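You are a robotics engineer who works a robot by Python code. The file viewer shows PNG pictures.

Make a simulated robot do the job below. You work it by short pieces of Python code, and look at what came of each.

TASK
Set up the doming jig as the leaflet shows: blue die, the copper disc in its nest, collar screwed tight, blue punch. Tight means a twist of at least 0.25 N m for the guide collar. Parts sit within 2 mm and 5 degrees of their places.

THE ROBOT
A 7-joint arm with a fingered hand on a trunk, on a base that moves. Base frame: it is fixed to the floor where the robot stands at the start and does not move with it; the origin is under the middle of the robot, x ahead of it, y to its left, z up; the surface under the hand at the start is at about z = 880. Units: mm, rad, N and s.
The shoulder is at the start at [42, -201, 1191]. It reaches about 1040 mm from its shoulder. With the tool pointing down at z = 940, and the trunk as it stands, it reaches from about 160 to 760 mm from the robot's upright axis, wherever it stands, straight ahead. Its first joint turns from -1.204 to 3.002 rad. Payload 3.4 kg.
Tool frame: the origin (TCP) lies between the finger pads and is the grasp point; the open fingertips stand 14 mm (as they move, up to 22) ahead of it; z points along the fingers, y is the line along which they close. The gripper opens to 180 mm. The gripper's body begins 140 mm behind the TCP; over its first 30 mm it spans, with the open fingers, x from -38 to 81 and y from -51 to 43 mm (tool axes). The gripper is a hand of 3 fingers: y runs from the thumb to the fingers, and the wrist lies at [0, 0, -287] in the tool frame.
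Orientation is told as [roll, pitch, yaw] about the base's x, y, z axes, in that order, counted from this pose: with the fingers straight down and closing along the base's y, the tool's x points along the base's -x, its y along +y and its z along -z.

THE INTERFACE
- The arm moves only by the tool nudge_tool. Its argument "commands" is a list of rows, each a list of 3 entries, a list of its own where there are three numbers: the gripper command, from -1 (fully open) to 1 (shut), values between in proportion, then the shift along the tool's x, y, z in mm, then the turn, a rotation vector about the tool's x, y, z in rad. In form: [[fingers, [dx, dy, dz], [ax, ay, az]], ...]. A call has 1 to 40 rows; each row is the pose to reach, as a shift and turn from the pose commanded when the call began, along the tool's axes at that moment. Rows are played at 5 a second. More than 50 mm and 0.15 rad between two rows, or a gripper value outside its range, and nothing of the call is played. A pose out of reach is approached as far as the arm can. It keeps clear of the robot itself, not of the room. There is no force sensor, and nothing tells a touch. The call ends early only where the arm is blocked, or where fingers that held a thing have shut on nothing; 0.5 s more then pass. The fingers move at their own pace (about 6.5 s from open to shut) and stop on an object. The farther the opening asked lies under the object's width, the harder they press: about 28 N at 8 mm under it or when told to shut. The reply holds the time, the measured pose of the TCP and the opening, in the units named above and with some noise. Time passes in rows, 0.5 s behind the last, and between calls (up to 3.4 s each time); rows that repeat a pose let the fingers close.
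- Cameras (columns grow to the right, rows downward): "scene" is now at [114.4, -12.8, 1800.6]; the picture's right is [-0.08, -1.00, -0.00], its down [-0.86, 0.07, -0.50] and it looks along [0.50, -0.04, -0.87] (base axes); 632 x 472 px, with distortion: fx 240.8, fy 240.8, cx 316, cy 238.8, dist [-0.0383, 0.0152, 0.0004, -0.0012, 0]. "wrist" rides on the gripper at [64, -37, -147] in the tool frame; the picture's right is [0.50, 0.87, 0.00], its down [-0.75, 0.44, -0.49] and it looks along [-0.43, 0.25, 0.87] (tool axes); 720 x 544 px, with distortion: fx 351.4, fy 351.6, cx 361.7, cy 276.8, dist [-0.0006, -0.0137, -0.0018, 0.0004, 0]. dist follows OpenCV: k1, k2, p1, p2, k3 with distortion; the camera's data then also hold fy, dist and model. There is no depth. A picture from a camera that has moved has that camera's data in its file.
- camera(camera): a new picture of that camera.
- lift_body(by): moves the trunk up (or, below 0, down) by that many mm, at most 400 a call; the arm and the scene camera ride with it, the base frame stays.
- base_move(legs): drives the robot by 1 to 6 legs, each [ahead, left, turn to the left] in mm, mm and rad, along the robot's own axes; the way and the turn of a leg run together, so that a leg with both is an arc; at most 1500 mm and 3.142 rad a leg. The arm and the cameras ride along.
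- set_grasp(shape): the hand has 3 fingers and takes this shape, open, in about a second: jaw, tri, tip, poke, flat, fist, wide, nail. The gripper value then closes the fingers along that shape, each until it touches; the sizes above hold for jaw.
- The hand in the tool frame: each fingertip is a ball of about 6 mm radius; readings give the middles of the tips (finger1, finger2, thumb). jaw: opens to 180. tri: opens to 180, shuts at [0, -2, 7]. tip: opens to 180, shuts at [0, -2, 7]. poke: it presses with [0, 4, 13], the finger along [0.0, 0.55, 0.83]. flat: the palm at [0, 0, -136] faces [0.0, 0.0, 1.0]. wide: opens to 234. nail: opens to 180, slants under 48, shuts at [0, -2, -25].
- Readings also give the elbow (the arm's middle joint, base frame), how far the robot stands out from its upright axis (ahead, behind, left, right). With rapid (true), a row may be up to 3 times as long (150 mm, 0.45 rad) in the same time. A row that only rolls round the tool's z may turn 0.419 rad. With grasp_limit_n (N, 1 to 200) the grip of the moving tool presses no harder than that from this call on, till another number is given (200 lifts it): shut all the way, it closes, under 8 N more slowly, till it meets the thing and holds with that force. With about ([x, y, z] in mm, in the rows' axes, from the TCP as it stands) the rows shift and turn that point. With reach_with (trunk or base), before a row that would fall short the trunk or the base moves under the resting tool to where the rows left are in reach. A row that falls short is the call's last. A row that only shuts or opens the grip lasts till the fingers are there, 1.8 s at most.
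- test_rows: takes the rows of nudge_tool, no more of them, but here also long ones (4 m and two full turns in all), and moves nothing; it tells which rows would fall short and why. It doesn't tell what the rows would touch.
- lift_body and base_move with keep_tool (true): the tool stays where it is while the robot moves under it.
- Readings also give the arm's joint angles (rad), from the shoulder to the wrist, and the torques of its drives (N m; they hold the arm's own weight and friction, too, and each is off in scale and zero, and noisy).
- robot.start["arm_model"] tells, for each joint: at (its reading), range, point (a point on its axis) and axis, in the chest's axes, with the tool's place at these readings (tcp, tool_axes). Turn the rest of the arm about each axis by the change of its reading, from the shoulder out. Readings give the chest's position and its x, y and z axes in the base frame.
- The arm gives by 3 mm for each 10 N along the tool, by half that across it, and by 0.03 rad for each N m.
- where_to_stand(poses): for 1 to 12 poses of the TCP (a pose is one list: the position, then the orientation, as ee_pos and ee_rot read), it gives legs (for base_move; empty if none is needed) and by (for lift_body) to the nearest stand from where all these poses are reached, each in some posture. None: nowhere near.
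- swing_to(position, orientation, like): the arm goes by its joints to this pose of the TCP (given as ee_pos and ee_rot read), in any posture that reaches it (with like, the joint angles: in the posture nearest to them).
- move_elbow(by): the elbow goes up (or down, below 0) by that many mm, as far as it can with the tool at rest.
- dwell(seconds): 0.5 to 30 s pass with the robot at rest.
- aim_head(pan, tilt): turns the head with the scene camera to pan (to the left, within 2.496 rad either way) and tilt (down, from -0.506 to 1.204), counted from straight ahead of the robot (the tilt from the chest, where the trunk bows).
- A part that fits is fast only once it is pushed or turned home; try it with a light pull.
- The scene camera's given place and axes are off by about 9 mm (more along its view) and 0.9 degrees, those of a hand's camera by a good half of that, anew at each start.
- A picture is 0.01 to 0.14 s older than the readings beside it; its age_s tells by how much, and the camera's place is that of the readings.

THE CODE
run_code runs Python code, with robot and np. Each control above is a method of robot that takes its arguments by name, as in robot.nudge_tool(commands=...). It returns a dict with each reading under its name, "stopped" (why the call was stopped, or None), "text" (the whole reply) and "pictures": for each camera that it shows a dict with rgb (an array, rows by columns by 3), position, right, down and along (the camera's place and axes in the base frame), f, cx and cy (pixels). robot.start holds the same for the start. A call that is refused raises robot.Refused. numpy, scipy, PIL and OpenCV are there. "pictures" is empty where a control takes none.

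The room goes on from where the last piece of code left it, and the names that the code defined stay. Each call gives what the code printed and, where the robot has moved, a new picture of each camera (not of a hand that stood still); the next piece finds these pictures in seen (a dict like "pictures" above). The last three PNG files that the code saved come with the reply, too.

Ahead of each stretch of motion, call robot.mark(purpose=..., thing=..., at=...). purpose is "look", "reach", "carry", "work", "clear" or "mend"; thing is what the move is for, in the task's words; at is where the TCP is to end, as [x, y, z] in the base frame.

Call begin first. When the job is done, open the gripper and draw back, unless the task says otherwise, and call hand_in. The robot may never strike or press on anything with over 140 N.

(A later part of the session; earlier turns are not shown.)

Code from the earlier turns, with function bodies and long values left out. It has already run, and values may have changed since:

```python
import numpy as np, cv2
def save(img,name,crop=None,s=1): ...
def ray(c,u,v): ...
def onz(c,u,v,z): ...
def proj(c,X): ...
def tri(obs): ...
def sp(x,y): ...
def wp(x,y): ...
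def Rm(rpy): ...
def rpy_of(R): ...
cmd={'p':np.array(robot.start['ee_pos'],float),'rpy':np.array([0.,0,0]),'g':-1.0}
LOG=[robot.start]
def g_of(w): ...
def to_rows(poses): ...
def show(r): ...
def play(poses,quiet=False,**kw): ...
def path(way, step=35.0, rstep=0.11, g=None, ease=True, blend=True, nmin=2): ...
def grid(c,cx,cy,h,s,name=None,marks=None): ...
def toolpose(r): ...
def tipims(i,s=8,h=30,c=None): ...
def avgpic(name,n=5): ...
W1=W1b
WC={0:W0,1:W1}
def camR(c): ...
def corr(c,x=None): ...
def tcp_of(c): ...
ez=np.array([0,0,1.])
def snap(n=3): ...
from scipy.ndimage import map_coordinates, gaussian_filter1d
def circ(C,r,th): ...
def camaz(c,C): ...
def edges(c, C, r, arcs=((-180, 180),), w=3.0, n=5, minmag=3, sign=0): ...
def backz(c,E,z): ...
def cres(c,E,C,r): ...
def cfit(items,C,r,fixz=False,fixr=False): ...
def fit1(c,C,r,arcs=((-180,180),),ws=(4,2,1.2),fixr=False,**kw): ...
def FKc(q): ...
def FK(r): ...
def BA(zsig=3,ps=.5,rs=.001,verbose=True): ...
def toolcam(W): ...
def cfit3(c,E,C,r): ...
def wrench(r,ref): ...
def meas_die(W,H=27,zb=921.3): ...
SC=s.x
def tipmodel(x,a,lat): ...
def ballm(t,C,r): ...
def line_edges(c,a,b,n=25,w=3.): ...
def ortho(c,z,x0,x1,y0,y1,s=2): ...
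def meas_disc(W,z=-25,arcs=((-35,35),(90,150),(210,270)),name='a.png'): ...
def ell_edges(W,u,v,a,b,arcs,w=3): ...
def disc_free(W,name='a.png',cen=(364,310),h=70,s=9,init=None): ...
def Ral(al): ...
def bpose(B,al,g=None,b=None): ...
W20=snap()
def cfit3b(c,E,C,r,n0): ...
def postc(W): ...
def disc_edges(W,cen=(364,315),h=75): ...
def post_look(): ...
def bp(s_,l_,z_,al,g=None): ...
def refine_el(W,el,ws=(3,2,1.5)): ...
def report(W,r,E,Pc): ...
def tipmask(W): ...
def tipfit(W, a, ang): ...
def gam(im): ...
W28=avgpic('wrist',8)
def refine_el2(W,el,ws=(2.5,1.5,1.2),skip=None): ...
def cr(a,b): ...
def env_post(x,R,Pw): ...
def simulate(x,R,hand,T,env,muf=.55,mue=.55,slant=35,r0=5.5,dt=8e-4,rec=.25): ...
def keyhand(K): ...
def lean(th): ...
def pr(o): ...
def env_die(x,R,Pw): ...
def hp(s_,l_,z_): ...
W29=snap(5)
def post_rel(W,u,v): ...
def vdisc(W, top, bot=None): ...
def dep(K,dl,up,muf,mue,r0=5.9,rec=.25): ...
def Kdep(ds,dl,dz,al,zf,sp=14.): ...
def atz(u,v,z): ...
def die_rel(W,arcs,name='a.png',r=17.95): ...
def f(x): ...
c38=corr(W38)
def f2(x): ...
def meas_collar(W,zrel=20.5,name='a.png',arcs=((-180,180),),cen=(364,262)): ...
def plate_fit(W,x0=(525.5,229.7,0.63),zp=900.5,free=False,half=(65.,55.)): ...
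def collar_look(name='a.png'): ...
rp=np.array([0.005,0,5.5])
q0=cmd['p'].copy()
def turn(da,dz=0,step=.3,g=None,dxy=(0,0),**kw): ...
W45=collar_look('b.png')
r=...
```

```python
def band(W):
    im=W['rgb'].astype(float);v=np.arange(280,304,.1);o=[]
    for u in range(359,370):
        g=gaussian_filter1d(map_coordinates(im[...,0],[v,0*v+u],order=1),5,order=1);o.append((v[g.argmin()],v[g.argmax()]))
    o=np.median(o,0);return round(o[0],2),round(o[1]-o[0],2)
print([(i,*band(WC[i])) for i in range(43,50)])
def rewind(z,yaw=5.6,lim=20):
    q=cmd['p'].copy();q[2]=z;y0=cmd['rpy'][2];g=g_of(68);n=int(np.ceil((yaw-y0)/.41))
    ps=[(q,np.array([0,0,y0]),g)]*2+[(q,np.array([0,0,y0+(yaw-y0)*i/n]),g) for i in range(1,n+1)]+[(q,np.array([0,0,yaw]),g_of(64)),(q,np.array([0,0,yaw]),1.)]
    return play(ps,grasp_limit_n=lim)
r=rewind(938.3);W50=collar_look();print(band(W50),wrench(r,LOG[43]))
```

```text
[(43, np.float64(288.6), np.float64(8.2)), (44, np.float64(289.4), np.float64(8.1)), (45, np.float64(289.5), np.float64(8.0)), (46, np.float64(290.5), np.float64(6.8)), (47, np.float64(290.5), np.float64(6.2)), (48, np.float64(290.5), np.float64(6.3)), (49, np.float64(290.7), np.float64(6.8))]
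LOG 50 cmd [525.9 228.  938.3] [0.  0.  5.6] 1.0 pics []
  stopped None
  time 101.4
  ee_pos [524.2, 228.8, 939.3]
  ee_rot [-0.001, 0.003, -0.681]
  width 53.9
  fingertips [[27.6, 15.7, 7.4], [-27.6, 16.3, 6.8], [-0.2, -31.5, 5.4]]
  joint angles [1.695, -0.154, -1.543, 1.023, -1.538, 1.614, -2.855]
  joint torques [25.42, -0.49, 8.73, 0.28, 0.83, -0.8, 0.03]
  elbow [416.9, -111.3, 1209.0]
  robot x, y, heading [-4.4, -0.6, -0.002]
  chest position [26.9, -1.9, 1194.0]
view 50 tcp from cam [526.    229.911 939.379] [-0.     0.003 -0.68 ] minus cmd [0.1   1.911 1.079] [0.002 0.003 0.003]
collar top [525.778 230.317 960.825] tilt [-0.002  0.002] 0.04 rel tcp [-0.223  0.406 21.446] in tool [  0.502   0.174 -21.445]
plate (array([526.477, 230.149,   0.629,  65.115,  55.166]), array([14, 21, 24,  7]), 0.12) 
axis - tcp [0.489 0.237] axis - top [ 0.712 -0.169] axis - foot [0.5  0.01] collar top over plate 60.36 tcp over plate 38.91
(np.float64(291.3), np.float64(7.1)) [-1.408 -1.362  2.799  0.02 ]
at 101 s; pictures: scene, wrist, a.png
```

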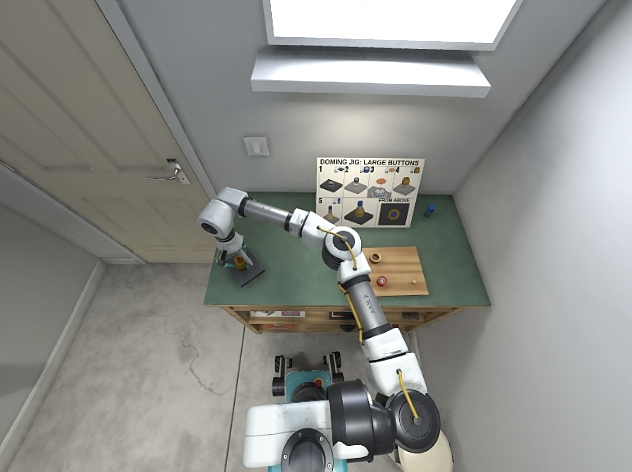

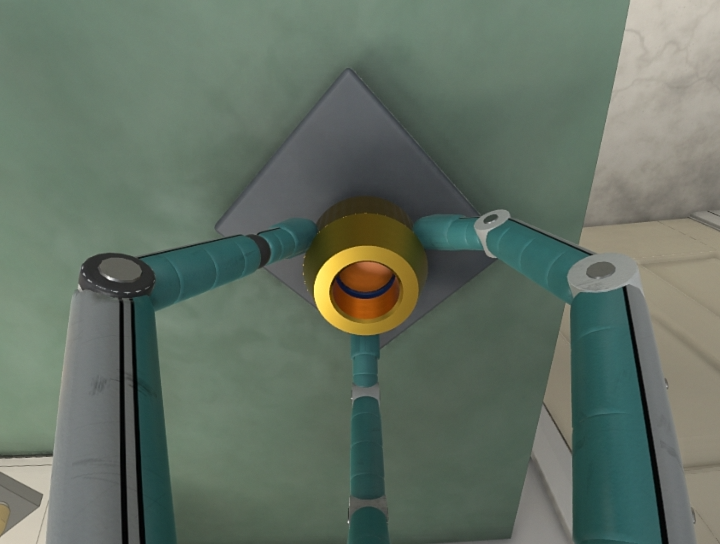

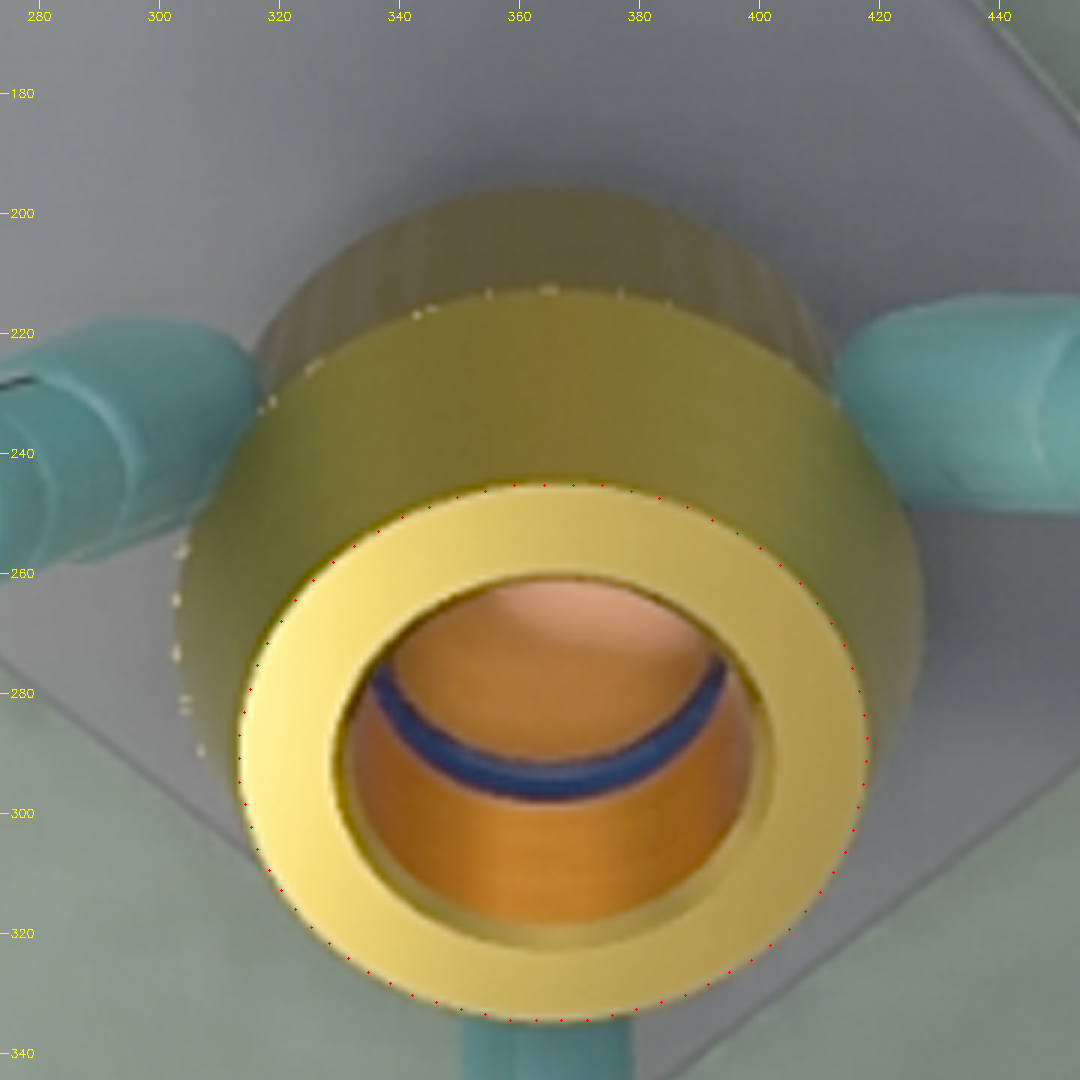

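```python
def quick():
    W=avgpic('wrist',2);WC[len(LOG)-1]=W;pf=plate_fit(W)[0];print('   band',band(W),'plate',pf[:3]);return pf
def stroke():
    for i in range(5):
        r=turn(-1.14,-.45,.39,grasp_limit_n=9);pf=quick()
        if r['stopped'] or r['joint torques'][6]>.15 or abs(pf[2]-.628)>.02: return True
    return False
done=stroke();print(done);W=collar_look()
```

```text
LOG 51 yaw cmd 4.46 lag 0.006 z 939.0 cmd z 937.8 j7 -1.719 tq [25.36, -0.97, 8.75, -0.29, 0.83, -0.76, 0.06] w 53.9 F [-1.453 -1.315  2.739  0.066] None
   band (np.float64(291.8), np.float64(6.4)) plate [525.083 227.765   0.626]
LOG 52 yaw cmd 3.32 lag 0.003 z 938.6 cmd z 937.4 j7 -0.576 tq [24.91, -0.96, 8.33, -0.49, 1.01, -0.51, 0.03] w 53.6 F [-0.656 -0.675  3.191  0.063] None
   band (np.float64(293.2), np.float64(5.2)) plate [524.173 227.413   0.627]
LOG 53 yaw cmd 2.18 lag 0.001 z 938.9 cmd z 936.9 j7 0.565 tq [24.67, -2.25, 8.63, 0.91, 1.67, -0.28, 0.0] w 53.6 F [ 1.868 -0.844  2.915  0.006] None
   band (np.float64(292.7), np.float64(4.9)) plate [524.354 229.567   0.629]
LOG 54 yaw cmd 1.04 lag 0.001 z 938.6 cmd z 936.5 j7 1.707 tq [25.05, -1.44, 8.37, -0.15, 1.17, -0.46, 0.04] w 53.6 F [-0.071 -0.735  3.032  0.063] None
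   band (np.float64(292.8), np.float64(4.9)) plate [525.123 229.916   0.627]
LOG 55 yaw cmd -0.1 lag 0.002 z 937.8 cmd z 936.0 j7 2.845 tq [23.56, -0.28, 7.8, -0.59, 0.86, -0.91, 0.03] w 53.7 F [-1.367 -1.742  5.536  0.086] None
   band (np.float64(292.6), np.float64(5.4)) plate [526.43  228.779   0.63 ]
False
view 55 tcp from cam [526.636 228.9   937.581] [-0.001 -0.002 -0.098] minus cmd [0.736 0.9   1.531] [-0.001 -0.002  0.002]
collar top [526.24  229.157 958.741] tilt [-0.007  0.002] 0.035 rel tcp [-0.396  0.257 21.16 ] in tool [  0.384   0.203 -21.161]
plate (array([526.458, 228.791,   0.628,  65.391,  54.957]), array([12, 18,  6, 19]), 0.1) 
axis - tcp [-0.206 -0.123] axis - top [ 0.19 -0.38] axis - foot [-0.04  -0.279] collar top over plate 58.17 tcp over plate 37.01
at 108 s; pictures: scene, wrist, a.png
```

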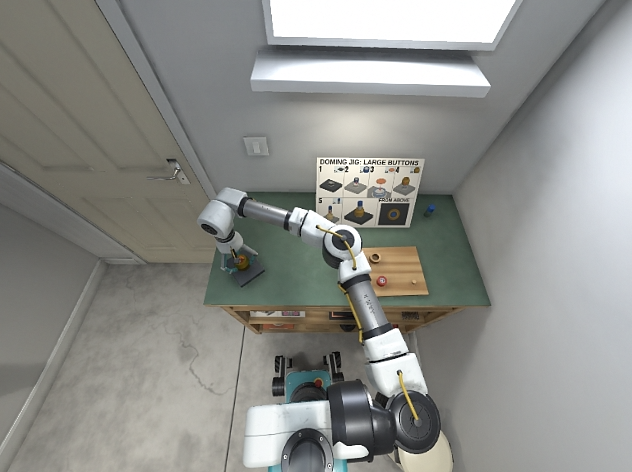

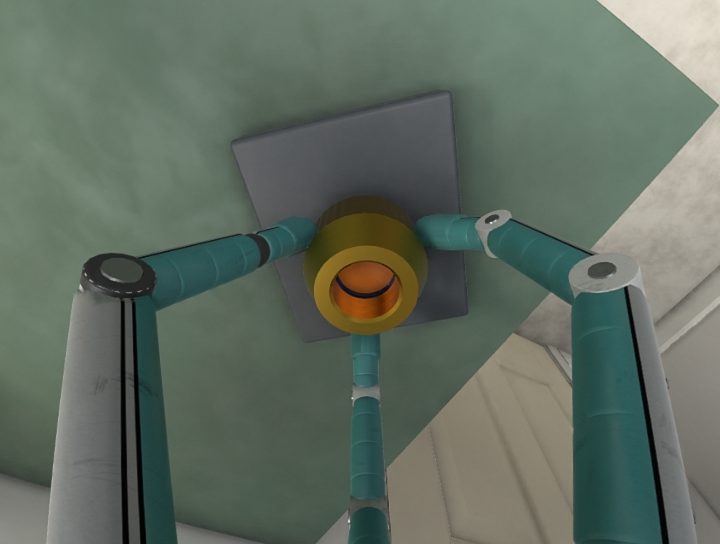

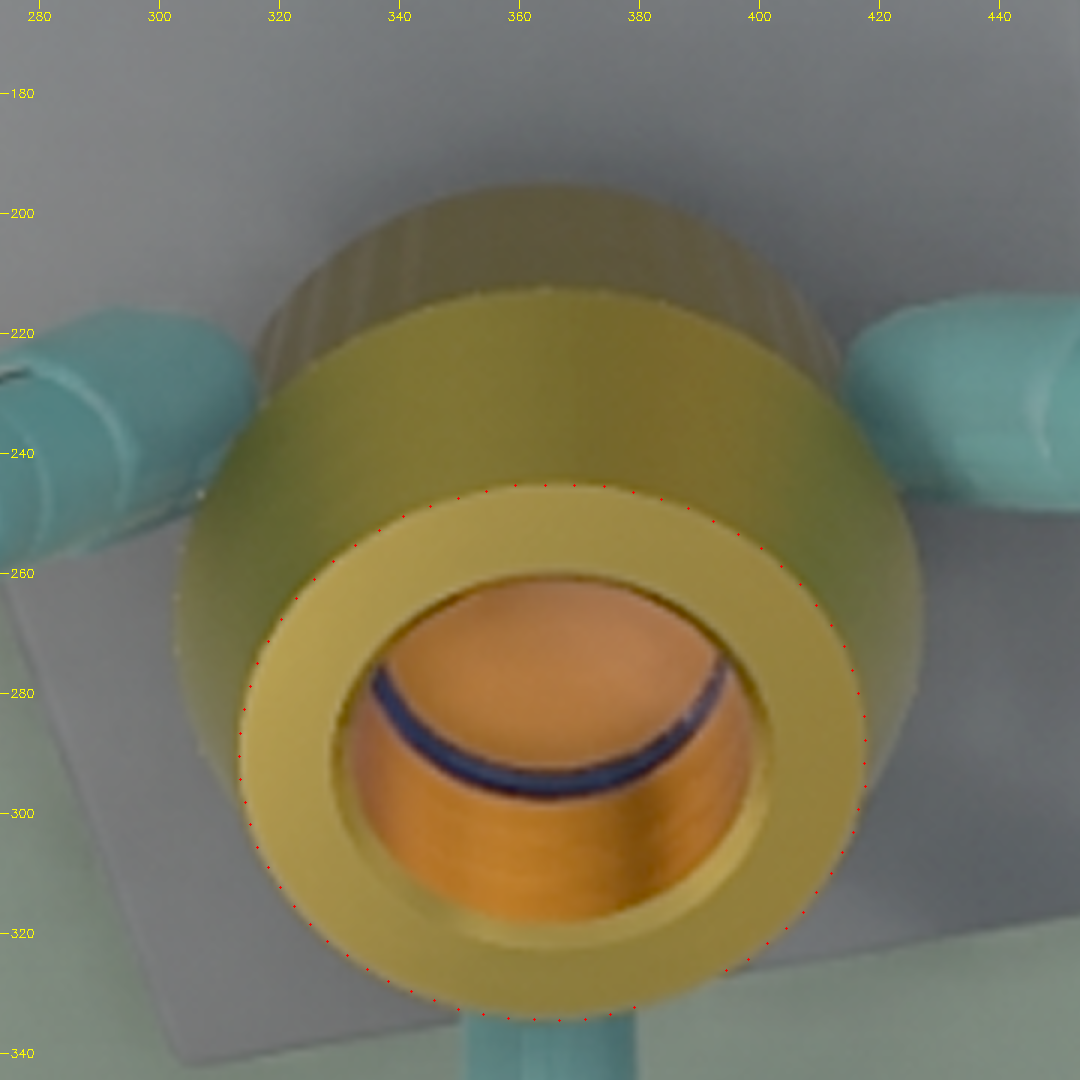

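```python
r=rewind(936.3,lim=9);quick()
def stroke():
    for i in range(5):
        r=turn(-1.14,-.3,.39);pf=quick()
        if r['stopped'] or r['joint torques'][6]>.15 or abs(pf[2]-.628)>.02: return True
    return False
if 52<r['width']<59:
    done=stroke();print(done);W=collar_look()
```

```text
LOG 56 cmd [525.9 228.  936.3] [0.  0.  5.6] 1.0 pics []
  stopped None
  time 113.3
  ee_pos [525.9, 228.3, 938.1]
  ee_rot [0.0, 0.005, -0.689]
  width 53.7
  fingertips [[28.5, 15.7, 7.0], [-28.7, 16.0, 6.7], [0.5, -32.8, 6.8]]
  joint angles [1.695, -0.152, -1.546, 1.025, -1.538, 1.609, -2.848]
  joint torques [24.6, 0.16, 8.28, 0.03, 0.92, -0.3, 0.0]
  elbow [419.8, -112.6, 1213.5]
  robot x, y, heading [-4.4, -0.6, -0.002]
  chest position [26.1, -0.5, 1192.5]
   band (np.float64(291.7), np.float64(5.8)) plate [525.151 229.973   0.629]
LOG 57 yaw cmd 4.46 lag -0.001 z 937.7 cmd z 936.0 j7 -1.71 tq [24.35, -1.14, 7.64, 0.48, 1.37, 0.36, 0.03] w 53.7 F [1.847 1.588 3.645 0.043] None
   band (np.float64(293.0), np.float64(4.6)) plate [526.178 229.235   0.626]
LOG 58 yaw cmd 3.32 lag -0.001 z 937.3 cmd z 935.7 j7 -0.569 tq [24.45, -2.28, 8.23, 0.69, 1.61, -0.34, -0.06] w 53.6 F [ 1.651 -0.941  3.719 -0.043] None
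   band (np.float64(294.1), np.float64(3.5)) plate [524.776 229.029   0.629]
LOG 59 yaw cmd 2.18 lag 0.004 z 937.6 cmd z 935.4 j7 0.567 tq [24.47, -2.1, 8.19, 0.28, 1.61, -0.29, -0.01] w 53.7 F [ 1.569 -0.726  3.52   0.025] None
   band (np.float64(293.5), np.float64(3.3)) plate [525.872 228.544   0.628]
LOG 60 yaw cmd 1.04 lag 0.003 z 937.3 cmd z 935.1 j7 1.707 tq [25.84, -0.11, 8.77, -0.62, 0.9, -0.55, 0.04] w 54.3 F [-1.403 -0.445  1.598  0.071] None
   band (np.float64(294.4), np.float64(3.2)) plate [526.249 231.271   0.622]
LOG 61 yaw cmd -0.1 lag 0.002 z 936.3 cmd z 934.8 j7 2.845 tq [25.12, -0.7, 7.99, -0.46, 0.89, 0.1, 0.03] w 54.1 F [-0.242  1.376  2.69   0.051] None
   band (np.float64(293.8), np.float64(3.8)) plate [526.177 230.401   0.628]
False
view 61 tcp from cam [526.233 231.244 936.391] [ 0.     0.003 -0.099] minus cmd [0.333 3.244 1.591] [0.001 0.003 0.001]
collar top [525.871 230.651 957.82 ] tilt [-0.004  0.002] 0.032 rel tcp [-0.362 -0.593 21.429] in tool [  0.376  -0.619 -21.428]
plate (array([526.265, 230.528,   0.627,  65.438,  55.01 ]), array([13, 18, 12, 18]), 0.12) 
axis - tcp [-0.055 -0.756] axis - top [ 0.307 -0.164] axis - foot [ 0.119 -0.22 ] collar top over plate 57.1 tcp over plate 35.67
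at 119 s; pictures: scene, wrist, a.png
```

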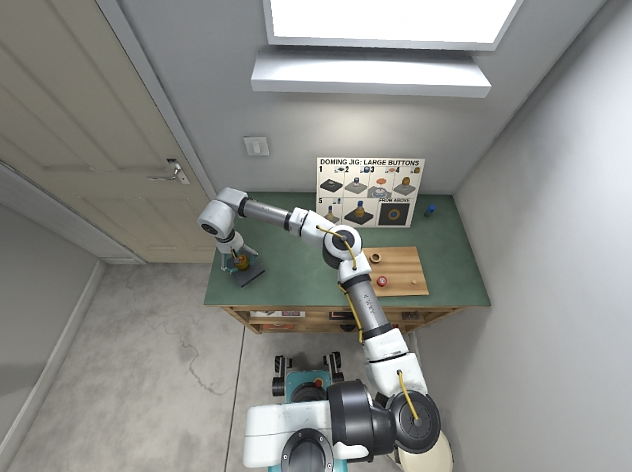

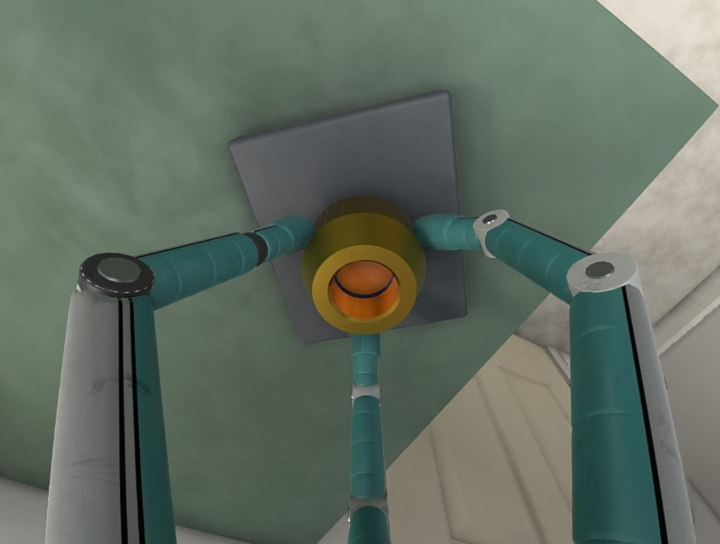

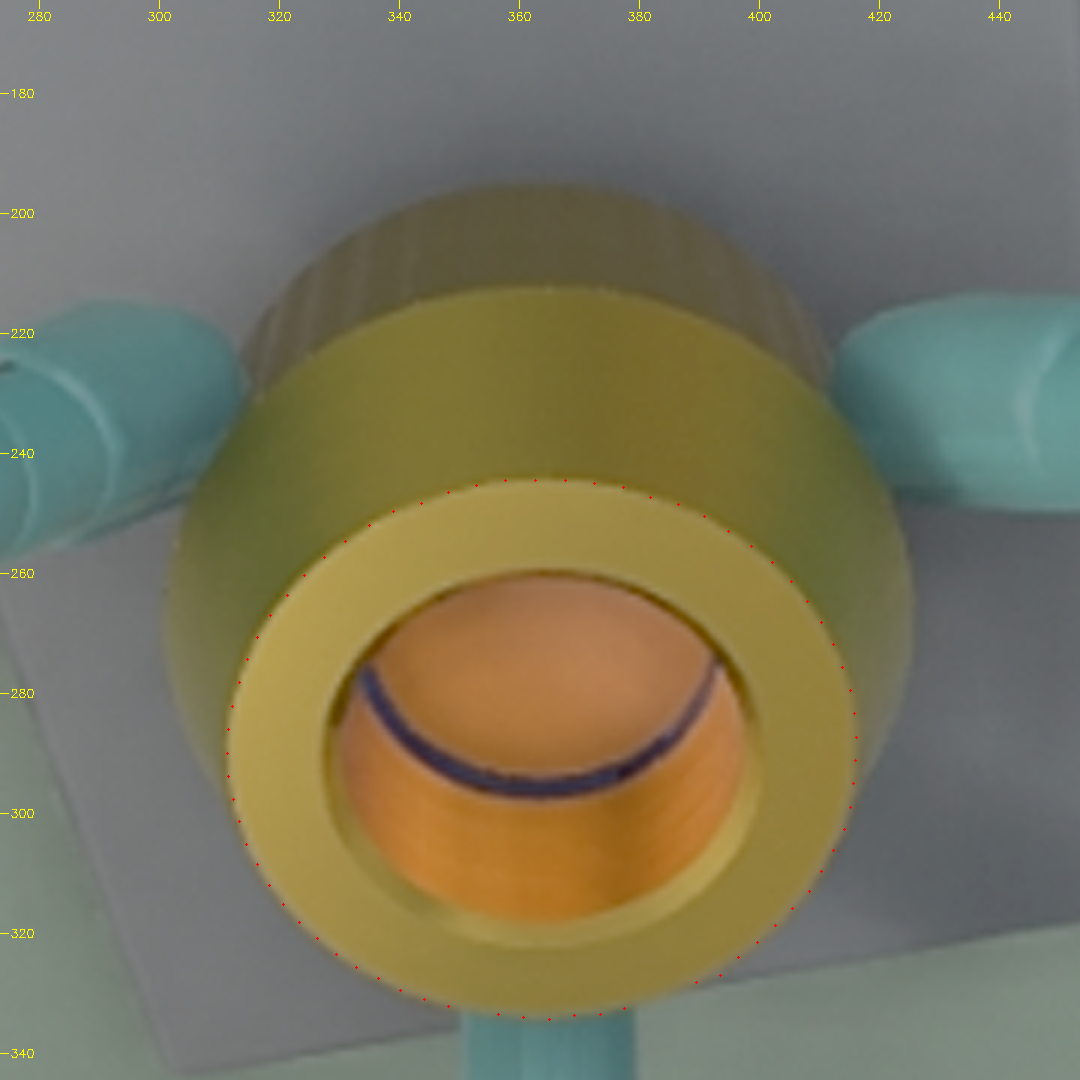

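```python
r=rewind(934.8,lim=9);quick()
def stroke(n=7):
    for i in range(n):
        r=turn(-5.7/n,-1.4/n,.41);pf=quick()
        if r['stopped'] or r['joint torques'][6]>.15 or abs(pf[2]-.628)>.02: return True
    return False
if 52<r['width']<59:
    done=stroke();print(done);W=collar_look()
```

```text
LOG 62 cmd [525.9 228.  934.8] [0.  0.  5.6] 1.0 pics []
  stopped None
  time 125.1
  ee_pos [525.6, 230.4, 935.9]
  ee_rot [0.001, 0.004, -0.689]
  width 53.6
  fingertips [[27.9, 15.7, 7.2], [-28.7, 15.5, 7.0], [0.3, -32.6, 7.4]]
  joint angles [1.691, -0.152, -1.546, 1.023, -1.539, 1.609, -2.847]
  joint torques [24.53, -0.7, 8.21, 0.59, 0.94, -0.23, 0.02]
  elbow [417.1, -110.8, 1210.5]
  robot x, y, heading [-4.4, -0.6, -0.002]
  chest position [26.2, -0.6, 1192.5]
   band (np.float64(294.6), np.float64(3.9)) plate [524.875 229.322   0.63 ]
LOG 63 yaw cmd 4.786 lag 0.004 z 935.7 cmd z 934.6 j7 -2.042 tq [24.78, -1.68, 9.05, 1.39, 1.54, -0.54, 0.06] w 53.4 F [ 1.278 -1.511  2.677  0.039] None
   band (np.float64(295.5), np.float64(3.8)) plate [524.376 229.61    0.625]
LOG 64 yaw cmd 3.971 lag 0.001 z 935.6 cmd z 934.4 j7 -1.225 tq [24.52, -1.6, 8.49, -0.19, 1.19, -0.38, -0.02] w 53.1 F [ 0.183 -0.601  3.263  0.008] None
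   band (np.float64(295.7), np.float64(2.9)) plate [526.317 228.344   0.627]
LOG 65 yaw cmd 3.157 lag -0.001 z 935.4 cmd z 934.2 j7 -0.408 tq [25.05, -1.83, 8.45, 0.18, 1.19, -0.55, 0.0] w 52.9 F [ 0.029 -1.132  3.22   0.007] None
   band (np.float64(283.0), np.float64(15.8)) plate [526.821 227.907   0.626]
LOG 66 yaw cmd 2.343 lag 0.0 z 935.8 cmd z 934.0 j7 0.403 tq [24.8, -2.15, 8.44, -0.05, 1.55, -0.55, 0.0] w 53.2 F [ 0.903 -1.446  3.166  0.042] None
   band (np.float64(297.0), np.float64(2.5)) plate [525.777 229.652   0.626]
LOG 67 yaw cmd 1.529 lag 0.003 z 935.6 cmd z 933.8 j7 1.218 tq [24.88, -1.24, 9.27, -0.59, 0.84, -0.66, 0.04] w 53.6 F [-1.354 -1.14   2.292  0.057] None
   band (np.float64(296.4), np.float64(2.3)) plate [525.097 229.338   0.625]
LOG 68 yaw cmd 0.714 lag 0.003 z 935.7 cmd z 933.6 j7 2.033 tq [26.81, -0.88, 9.7, -0.8, 0.92, -0.57, 0.04] w 53.2 F [-1.631 -0.61  -0.424  0.057] None
   band (np.float64(296.4), np.float64(2.2)) plate [525.408 230.147   0.625]
LOG 69 yaw cmd -0.1 lag 0.001 z 934.4 cmd z 933.4 j7 2.847 tq [25.75, -0.31, 8.56, -0.64, 0.83, -0.57, 0.02] w 53.6 F [-1.545 -0.48   2.082  0.048] None
   band (np.float64(296.3), np.float64(2.4)) plate [525.374 230.296   0.626]
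False
view 69 tcp from cam [525.166 230.269 935.064] [ 0.    -0.001 -0.099] minus cmd [-0.734  2.269  1.664] [ 0.    -0.001  0.001]
collar top [524.759 230.367 956.892] tilt [-0.006 -0.002] 0.056 rel tcp [-0.407  0.098 21.828] in tool [  0.397   0.064 -21.828]
plate (array([525.275, 230.208,   0.629,  65.743,  55.165]), array([13, 18,  8, 18]), 0.13) 
axis - tcp [-0.247 -0.231] axis - top [ 0.16  -0.329] axis - foot [-0.059 -0.357] collar top over plate 55.48 tcp over plate 33.65
at 132 s; pictures: scene, wrist, a.png
```

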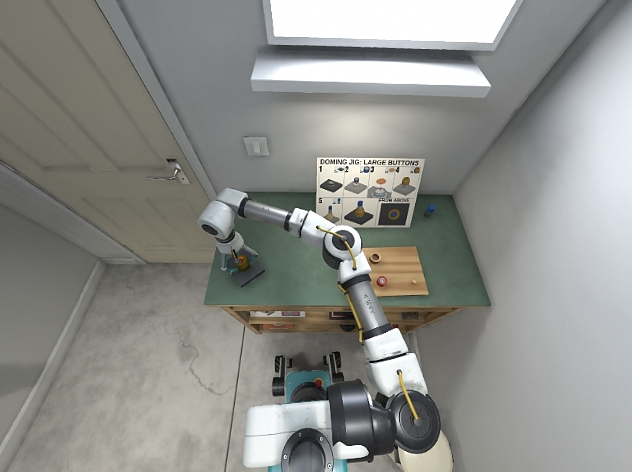

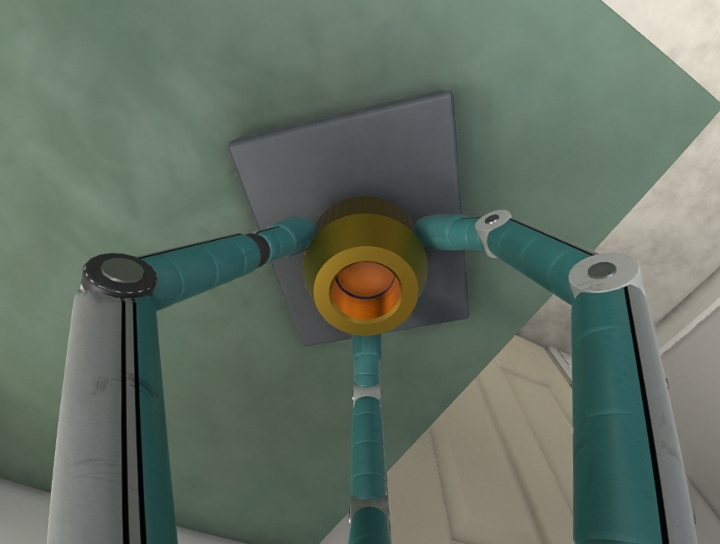

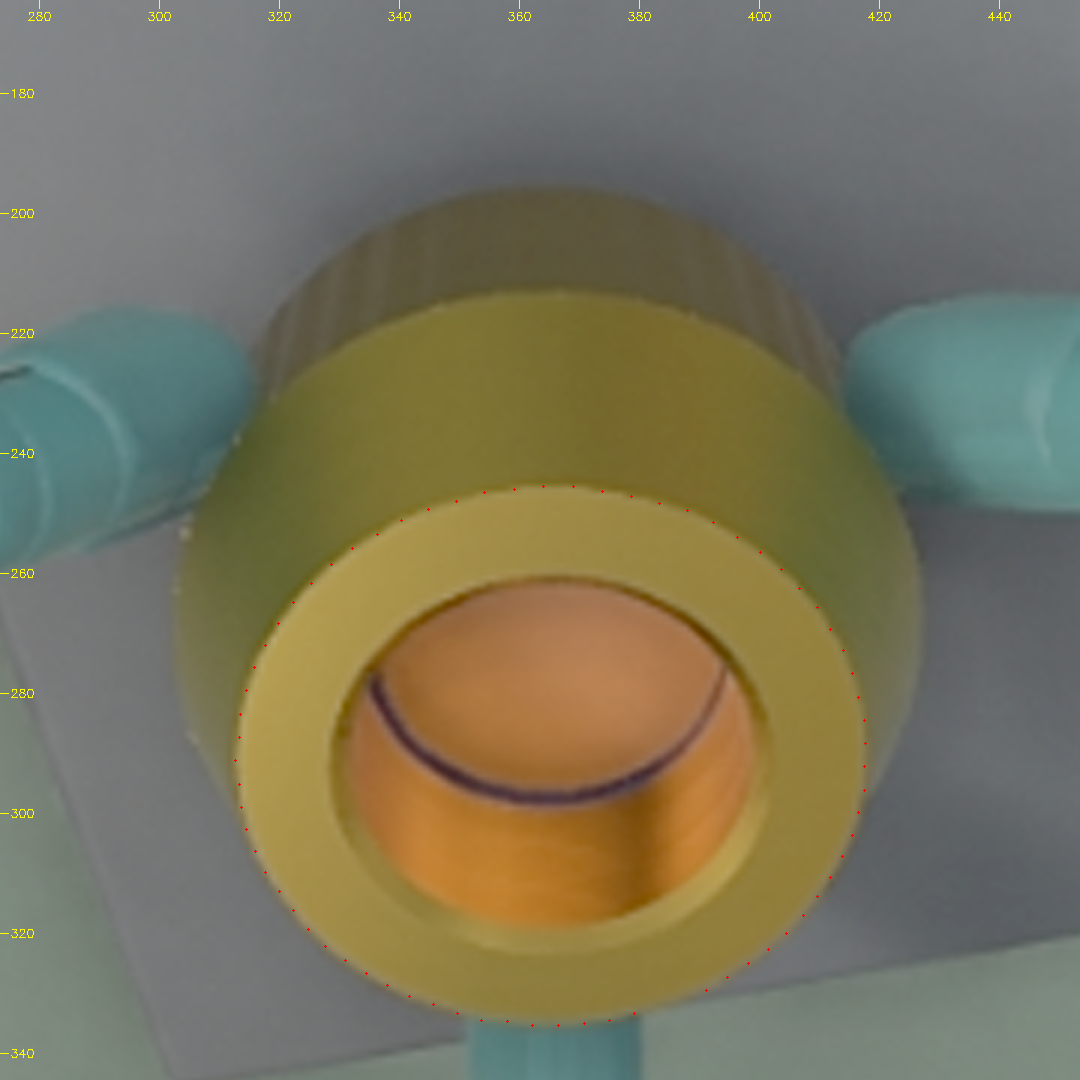

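```python
r=rewind(933.4,lim=9);quick()
if 52<r['width']<59:
    done=stroke();print(done);W=collar_look()
```

```text
LOG 70 cmd [525.9 228.  933.4] [0.  0.  5.6] 1.0 pics []
  stopped None
  time 138.4
  ee_pos [524.9, 230.2, 934.5]
  ee_rot [-0.001, 0.002, -0.686]
  width 54.7
  fingertips [[27.1, 16.7, 6.9], [-28.4, 16.8, 7.1], [-0.8, -33.0, 5.7]]
  joint angles [1.689, -0.154, -1.546, 1.023, -1.541, 1.609, -2.85]
  joint torques [25.25, 0.32, 7.97, -0.11, 0.71, -0.09, -0.01]
  elbow [419.9, -111.0, 1211.2]
  robot x, y, heading [-4.4, -0.6, -0.002]
  chest position [26.5, -1.4, 1192.8]
   band (np.float64(295.9), np.float64(2.7)) plate [526.47  229.679   0.627]
LOG 71 yaw cmd 4.786 lag 0.003 z 935.5 cmd z 933.2 j7 -2.04 tq [24.68, 0.2, 7.91, 0.35, 0.95, 0.18, -0.02] w 54.3 F [ 0.233  1.638  3.135 -0.015] None
   band (np.float64(296.2), np.float64(2.4)) plate [526.349 227.595   0.625]
LOG 72 yaw cmd 3.971 lag -0.0 z 935.2 cmd z 933.0 j7 -1.22 tq [24.52, -1.24, 7.8, 1.02, 1.52, 0.39, 0.05] w 54.3 F [2.391 1.506 3.287 0.046] None
   band (np.float64(296.9), np.float64(1.8)) plate [525.16  228.641   0.628]
LOG 73 yaw cmd 3.157 lag 0.0 z 933.7 cmd z 932.8 j7 -0.407 tq [24.94, -2.49, 8.42, 0.72, 1.65, -0.33, 0.0] w 54.3 F [ 1.716 -0.962  3.041  0.008] None
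   band (np.float64(285.3), np.float64(14.2)) plate [526.12  229.143   0.628]
LOG 74 yaw cmd 2.343 lag 0.004 z 934.0 cmd z 932.6 j7 0.401 tq [24.87, -1.67, 7.63, 0.03, 1.42, -0.23, 0.28] w 54.6 F [ 1.172 -0.305  3.973  0.3  ] None
   band (np.float64(285.0), np.float64(12.8)) plate [524.807 229.801   0.627]
True
view 74 tcp from cam [524.625 229.891 934.468] [ 0.001 -0.002  2.349] minus cmd [-1.275  1.891  1.868] [0.    0.002 0.006]
collar top [525.612 229.427 956.245] tilt [-0.001 -0.004] 0.027 rel tcp [ 0.987 -0.464 21.777] in tool [  0.985  -0.346 -21.779]
plate (array([524.802, 229.72 ,   0.63 ,  65.14 ,  55.296]), array([23,  8, 22, 18]), 0.08) 
axis - tcp [ 0.263 -0.192] axis - top [-0.724  0.272] axis - foot [-0.384  0.022] collar top over plate 55.54 tcp over plate 33.76
at 142 s; pictures: scene, wrist, a.png
```

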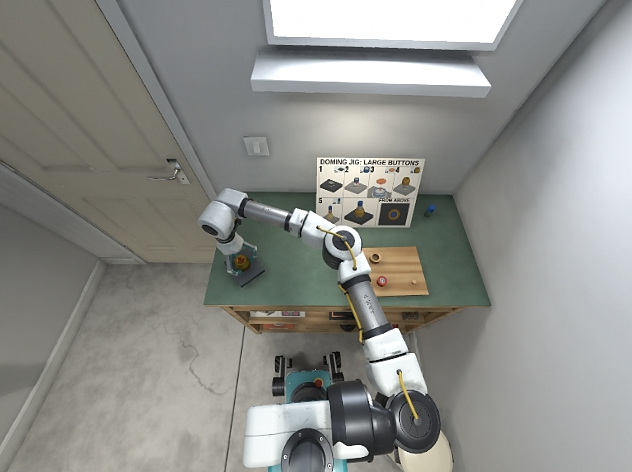

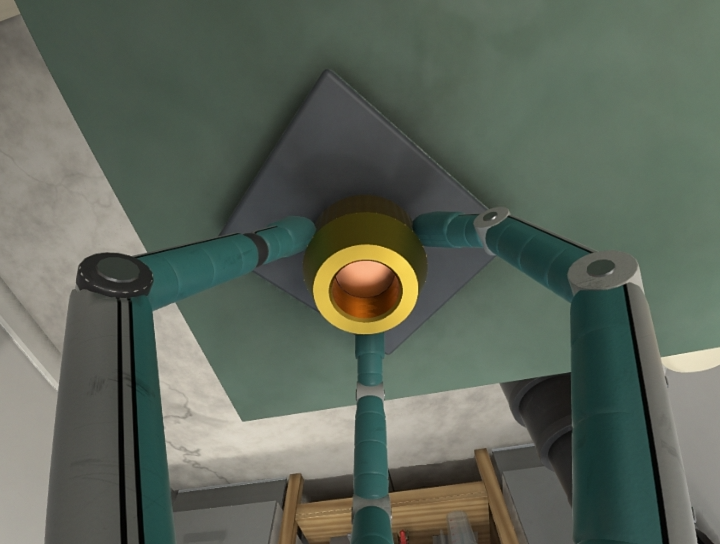

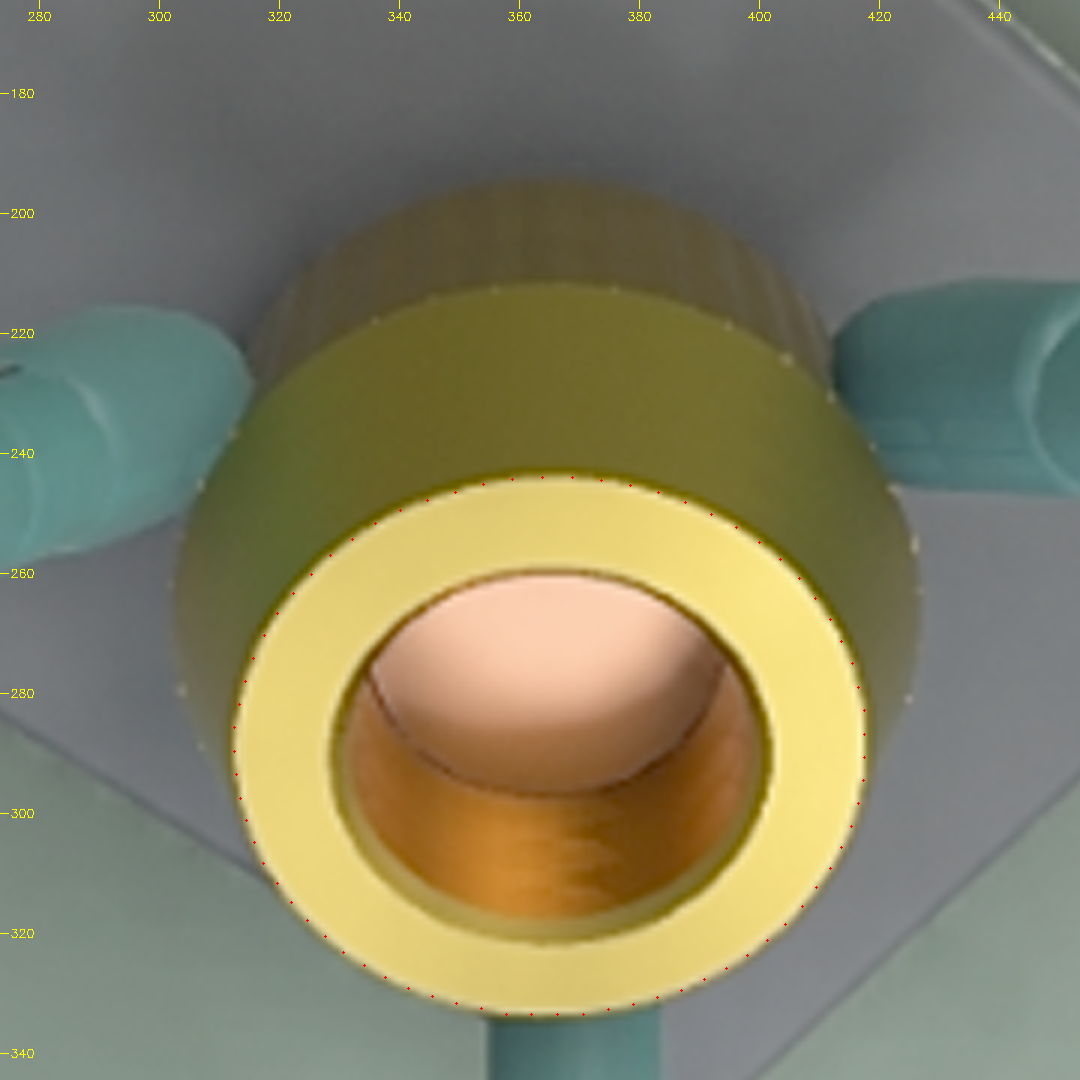

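```python
for i in range(5):
    q=cmd['p'].copy();y=cmd['rpy'][2]
    ps=([(q,np.array([0,0,y]),1.)] if i==0 else [])+[(q,np.array([0,0,y-.04]),1.),(q,np.array([0,0,y-.08]),1.)]
    r=play(ps,quiet=True,grasp_limit_n=20);print(len(LOG)-1,r['joint torques'],r['joint angles'][6],r['ee_rot'],round(cmd['rpy'][2],3),r['fingertips']);pf=quick()
    if r['stopped'] or r['joint torques'][6]>.47 or abs(pf[2]-.628)>.02: break
W=collar_look()
```

```text
75 [24.43, -1.47, 8.48, 0.31, 1.67, -0.22, 0.38] 0.476 [0.002, -0.001, 2.27] 2.263 [[28.2, 15.3, 7.2], [-26.4, 17.4, 6.7], [-0.9, -31.6, 6.1]]
   band (np.float64(285.6), np.float64(13.0)) plate [525.735 229.639   0.632]
76 [24.44, -0.65, 8.04, 0.19, 1.48, 0.07, 0.44] 0.555 [0.0, 0.002, 2.196] 2.183 [[27.5, 15.2, 7.2], [-27.0, 17.8, 7.0], [-0.9, -31.6, 6.1]]
   band (np.float64(287.0), np.float64(11.8)) plate [525.379 230.63    0.628]
77 [23.77, -1.82, 8.44, 0.85, 1.64, -0.14, 0.56] 0.625 [0.003, -0.002, 2.123] 2.103 [[27.5, 15.2, 7.2], [-27.0, 17.8, 7.0], [-0.9, -31.6, 6.1]]
   band (np.float64(287.6), np.float64(11.1)) plate [525.19  230.168   0.625]
view 77 tcp from cam [526.085 229.629 935.194] [ 0.005 -0.     2.122] minus cmd [0.185 1.629 2.594] [-0.002  0.004  0.019]
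collar top [526.326 229.284 957.009] tilt [ 0.002 -0.002] 0.047 rel tcp [ 0.241 -0.345 21.815] in tool [  0.414   0.078 -21.815]
plate (array([525.183, 230.211,   0.627,  65.423,  55.399]), array([18, 11, 18, 16]), 0.11) 
axis - tcp [-0.593  0.426] axis - top [-0.834  0.771] axis - foot [-0.707  0.472] collar top over plate 55.73 tcp over plate 33.91
at 146 s; pictures: scene, wrist, a.png
```

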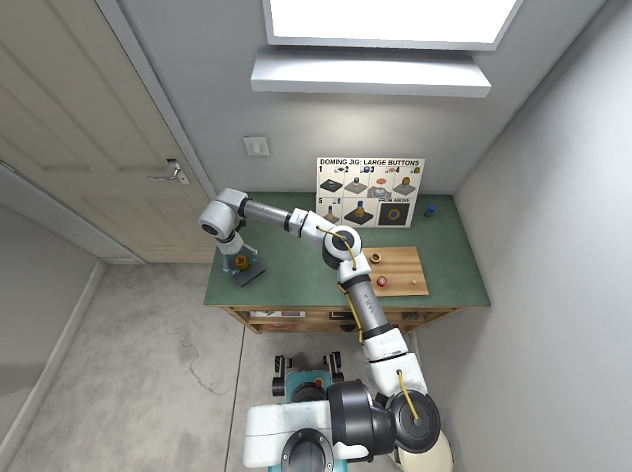

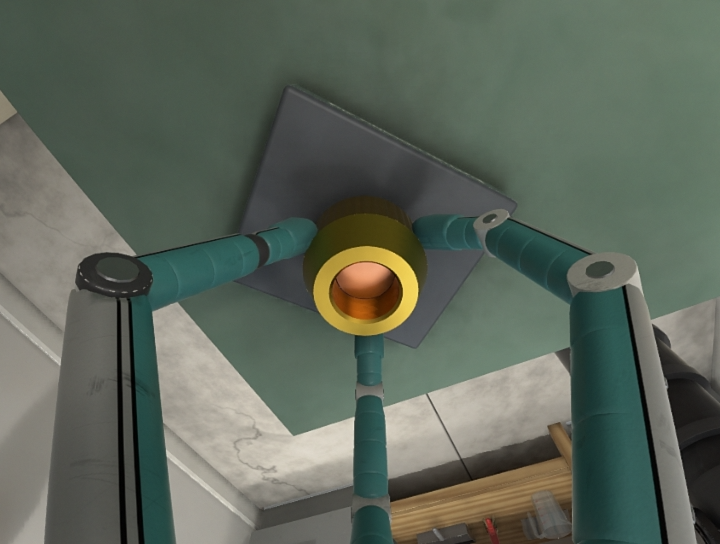

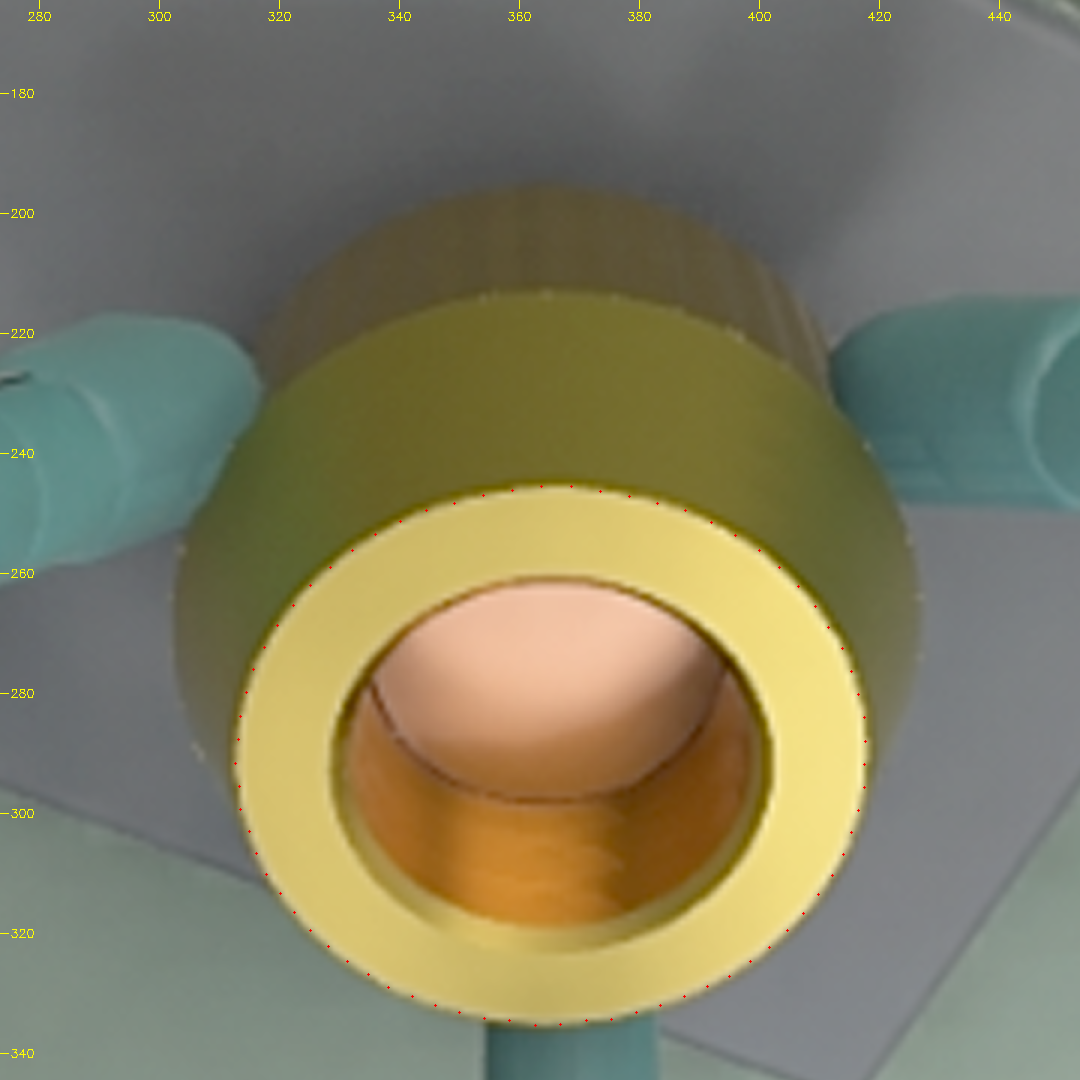

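```python
PU=np.array([744.5,-590.,950.])
print(robot.test_rows(commands=to_rows([(np.array([526,228,1030.]),np.array([0,0,2.1]),0),(np.array([640,-500,1030.]),np.array([0,0,1.0]),0),(np.array([744,-592,1030.]),np.array([0,0,.5]),0),(np.array([744,-592,940.]),np.array([0,0,.5]),0)]))['text'])
Sx=avgpic('scene',4);sx=corr(Sx,SC)
for nm,(u,v,z) in {'wheel L front':(279,357,80),'wheel R front':(337,352,80),'wheel R outer':(343,378,150),'bench foot L':(258,335,0),'bench foot R':(413,336,0),'bench top R':(491,306,880),'bench top L':(204,305,880)}.items(): print(nm,onz(sx,u,v,z))
print('bin',tri([(corr(W20),600,350),(corr(W28),590,290)]),[onz(corr(W29),u,v,400) for u,v in ((597,240),(660,157),(620,272),(718,200))])
print('leaflet R foot',onz(c38,412,362,881),'edge',[onz(c38,570,530,z) for z in (1000,1020,1040)])
grid(gam(Sx['rgb']),320,360,100,5,'a.png');
```

```text
would fall short: row 3, 4 (row 3: joint 4 at its end (1 is at the shoulder); short by 69.0 mm and 0.244 rad; no clear posture reaches the last pose from here; it does with the base 100.0 mm ahead and 0.0 to the left and the trunk moved by -150.0; it does with the tool turned by [-0.454, -0.244, 0.0] rad about the base axes; with reach_with the robot looks for a place from which the rows are in reach)
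fingertips at the last pose, as now bent (base frame): [[712.0, -590.0, 935.0], [758.0, -561.0, 935.0], [758.0, -618.0, 936.0]]
wheel L front [246.217 179.911  80.   ]
wheel R front [ 251.715 -195.383   80.   ]
wheel R outer [ 102.063 -208.602  150.   ]
bench foot L [400.857 335.975   0.   ]
bench foot R [ 322.892 -755.195    0.   ]
bench top R [ 310.559 -727.363  880.   ]
bench top L [383.022 373.592 880.   ]
bin (array([ -62.107, -524.463,  514.203]), [3.9, 3.9]) [array([-101.741, -436.61 ,  400.   ]), array([ -91.704, -610.061,  400.   ]), array([-199.93 , -400.045,  400.   ]), array([-260.609, -600.515,  400.   ])]
leaflet R foot [ 678.738 -491.829  881.   ] edge [array([ 769.249, -514.726, 1000.   ]), array([ 740.977, -473.085, 1020.   ]), array([ 712.705, -431.445, 1040.   ])]
at 146 s; pictures: scene, wrist, a.png
```

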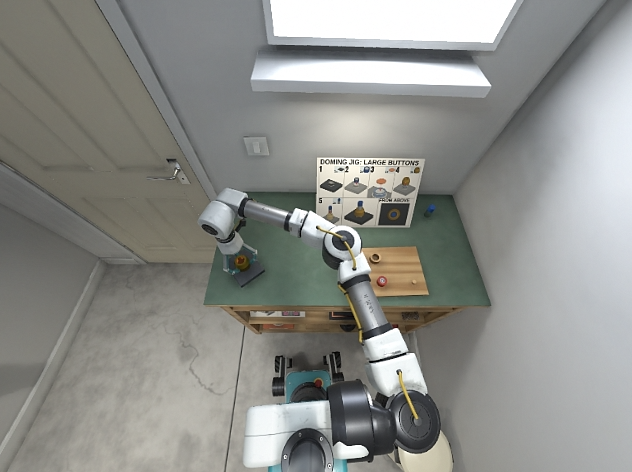

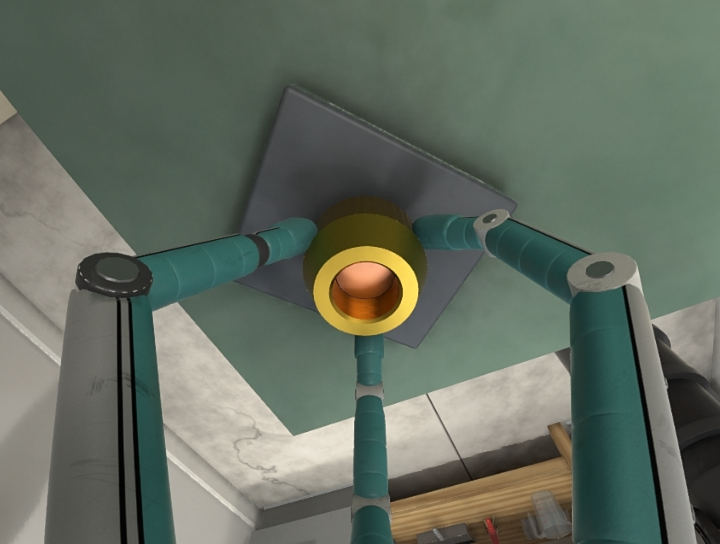

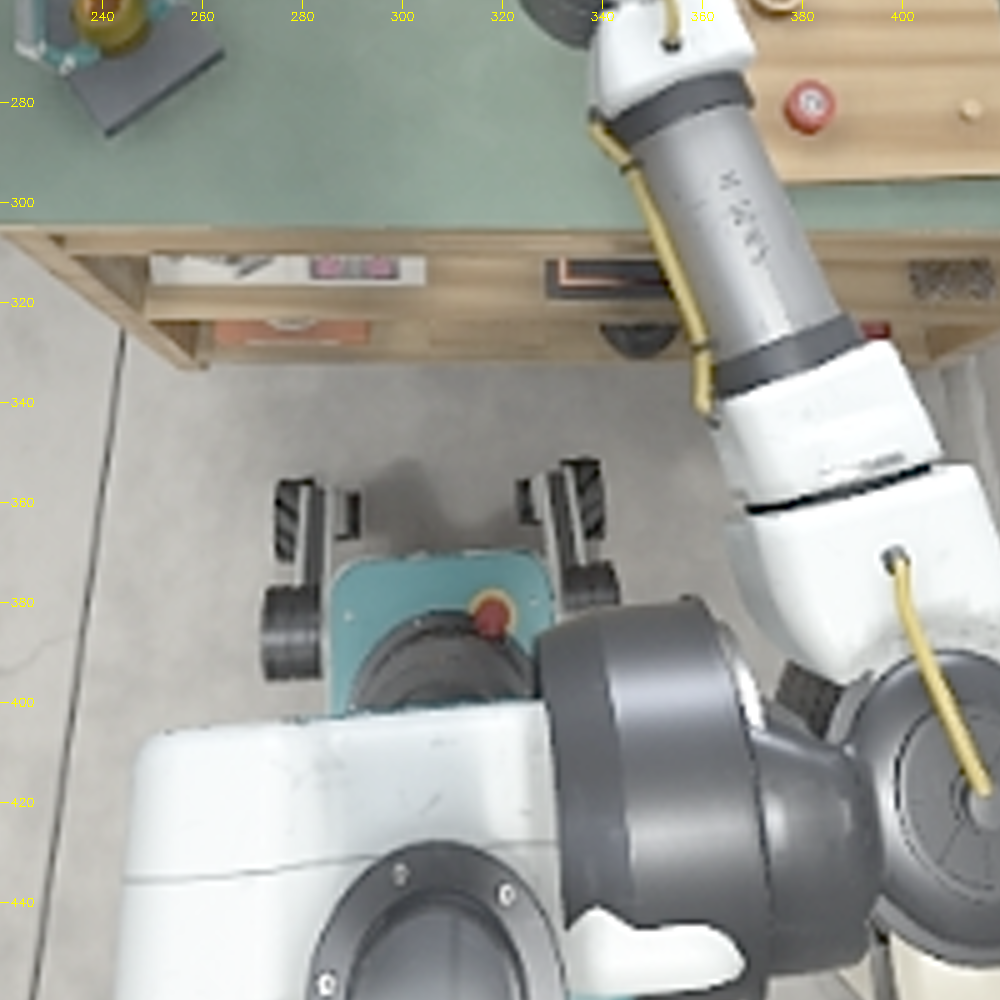

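```python
A=onz(sx,229,192,880);B=onz(sx,453,194.5,880);print(A,B)
nw=np.cross(B-A,ez);nw/=np.linalg.norm(nw);print(nw)
def onwall(u,v,off=0): o,d=ray(sx,u,v);return o+d*(((A-o)@nw+off)/(d@nw))
for off in (0,-25):
    a=onwall(257,50,off);b=onwall(478,57,off);print('sill back',a,b,'front',onz(sx,248,79,a[2]),onz(sx,490,85,b[2]))
    f_=onz(sx,490,85,b[2]);print('  underside',onwall(486,97,(f_-A)@nw))
print('wall foot from wrist cam',[onz(c38,u,v,881) for u,v in ((515,526),(165,497))],[onz(corr(W1),u,v,881) for u,v in ((285,374),(590,393))])
print([(i,LOG[i]['stands out'],LOG[i]['ee_pos']) for i in (1,2,38,39)])
```

```text
[934.305 342.608 880.   ] [ 869.432 -774.55   880.   ]
[-0.998  0.058  0.   ]
sill back [ 919.93    95.071 1479.752] [ 883.261 -536.408 1478.549] front [ 763.893  107.554 1479.752] [ 733.395 -504.01  1478.549]
  underside [ 732.869 -513.059 1448.351]
sill back [ 945.166   98.408 1469.885] [ 907.335 -553.089 1468.644] front [ 784.183  111.287 1469.885] [ 752.717 -519.664 1468.644]
  underside [ 752.175 -528.999 1437.488]
wall foot from wrist cam [array([ 860.432, -756.76 ,  881.   ]), array([ 426.185, -732.605,  881.   ])] [array([901.659, -80.392, 881.   ]), array([931.401, 318.703, 881.   ])]
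[(1, [750.0, 256.0, 239.0, 325.0], [655.3, 11.5, 1060.6]), (2, [766.0, 256.0, 239.0, 345.0], [674.4, -11.2, 946.1]), (38, [691.0, 256.0, 239.0, 571.0], [621.0, -360.2, 967.5]), (39, [693.0, 256.0, 239.0, 569.0], [624.3, -356.9, 906.6])]
at 146 s; pictures: none, as the robot has not moved
```

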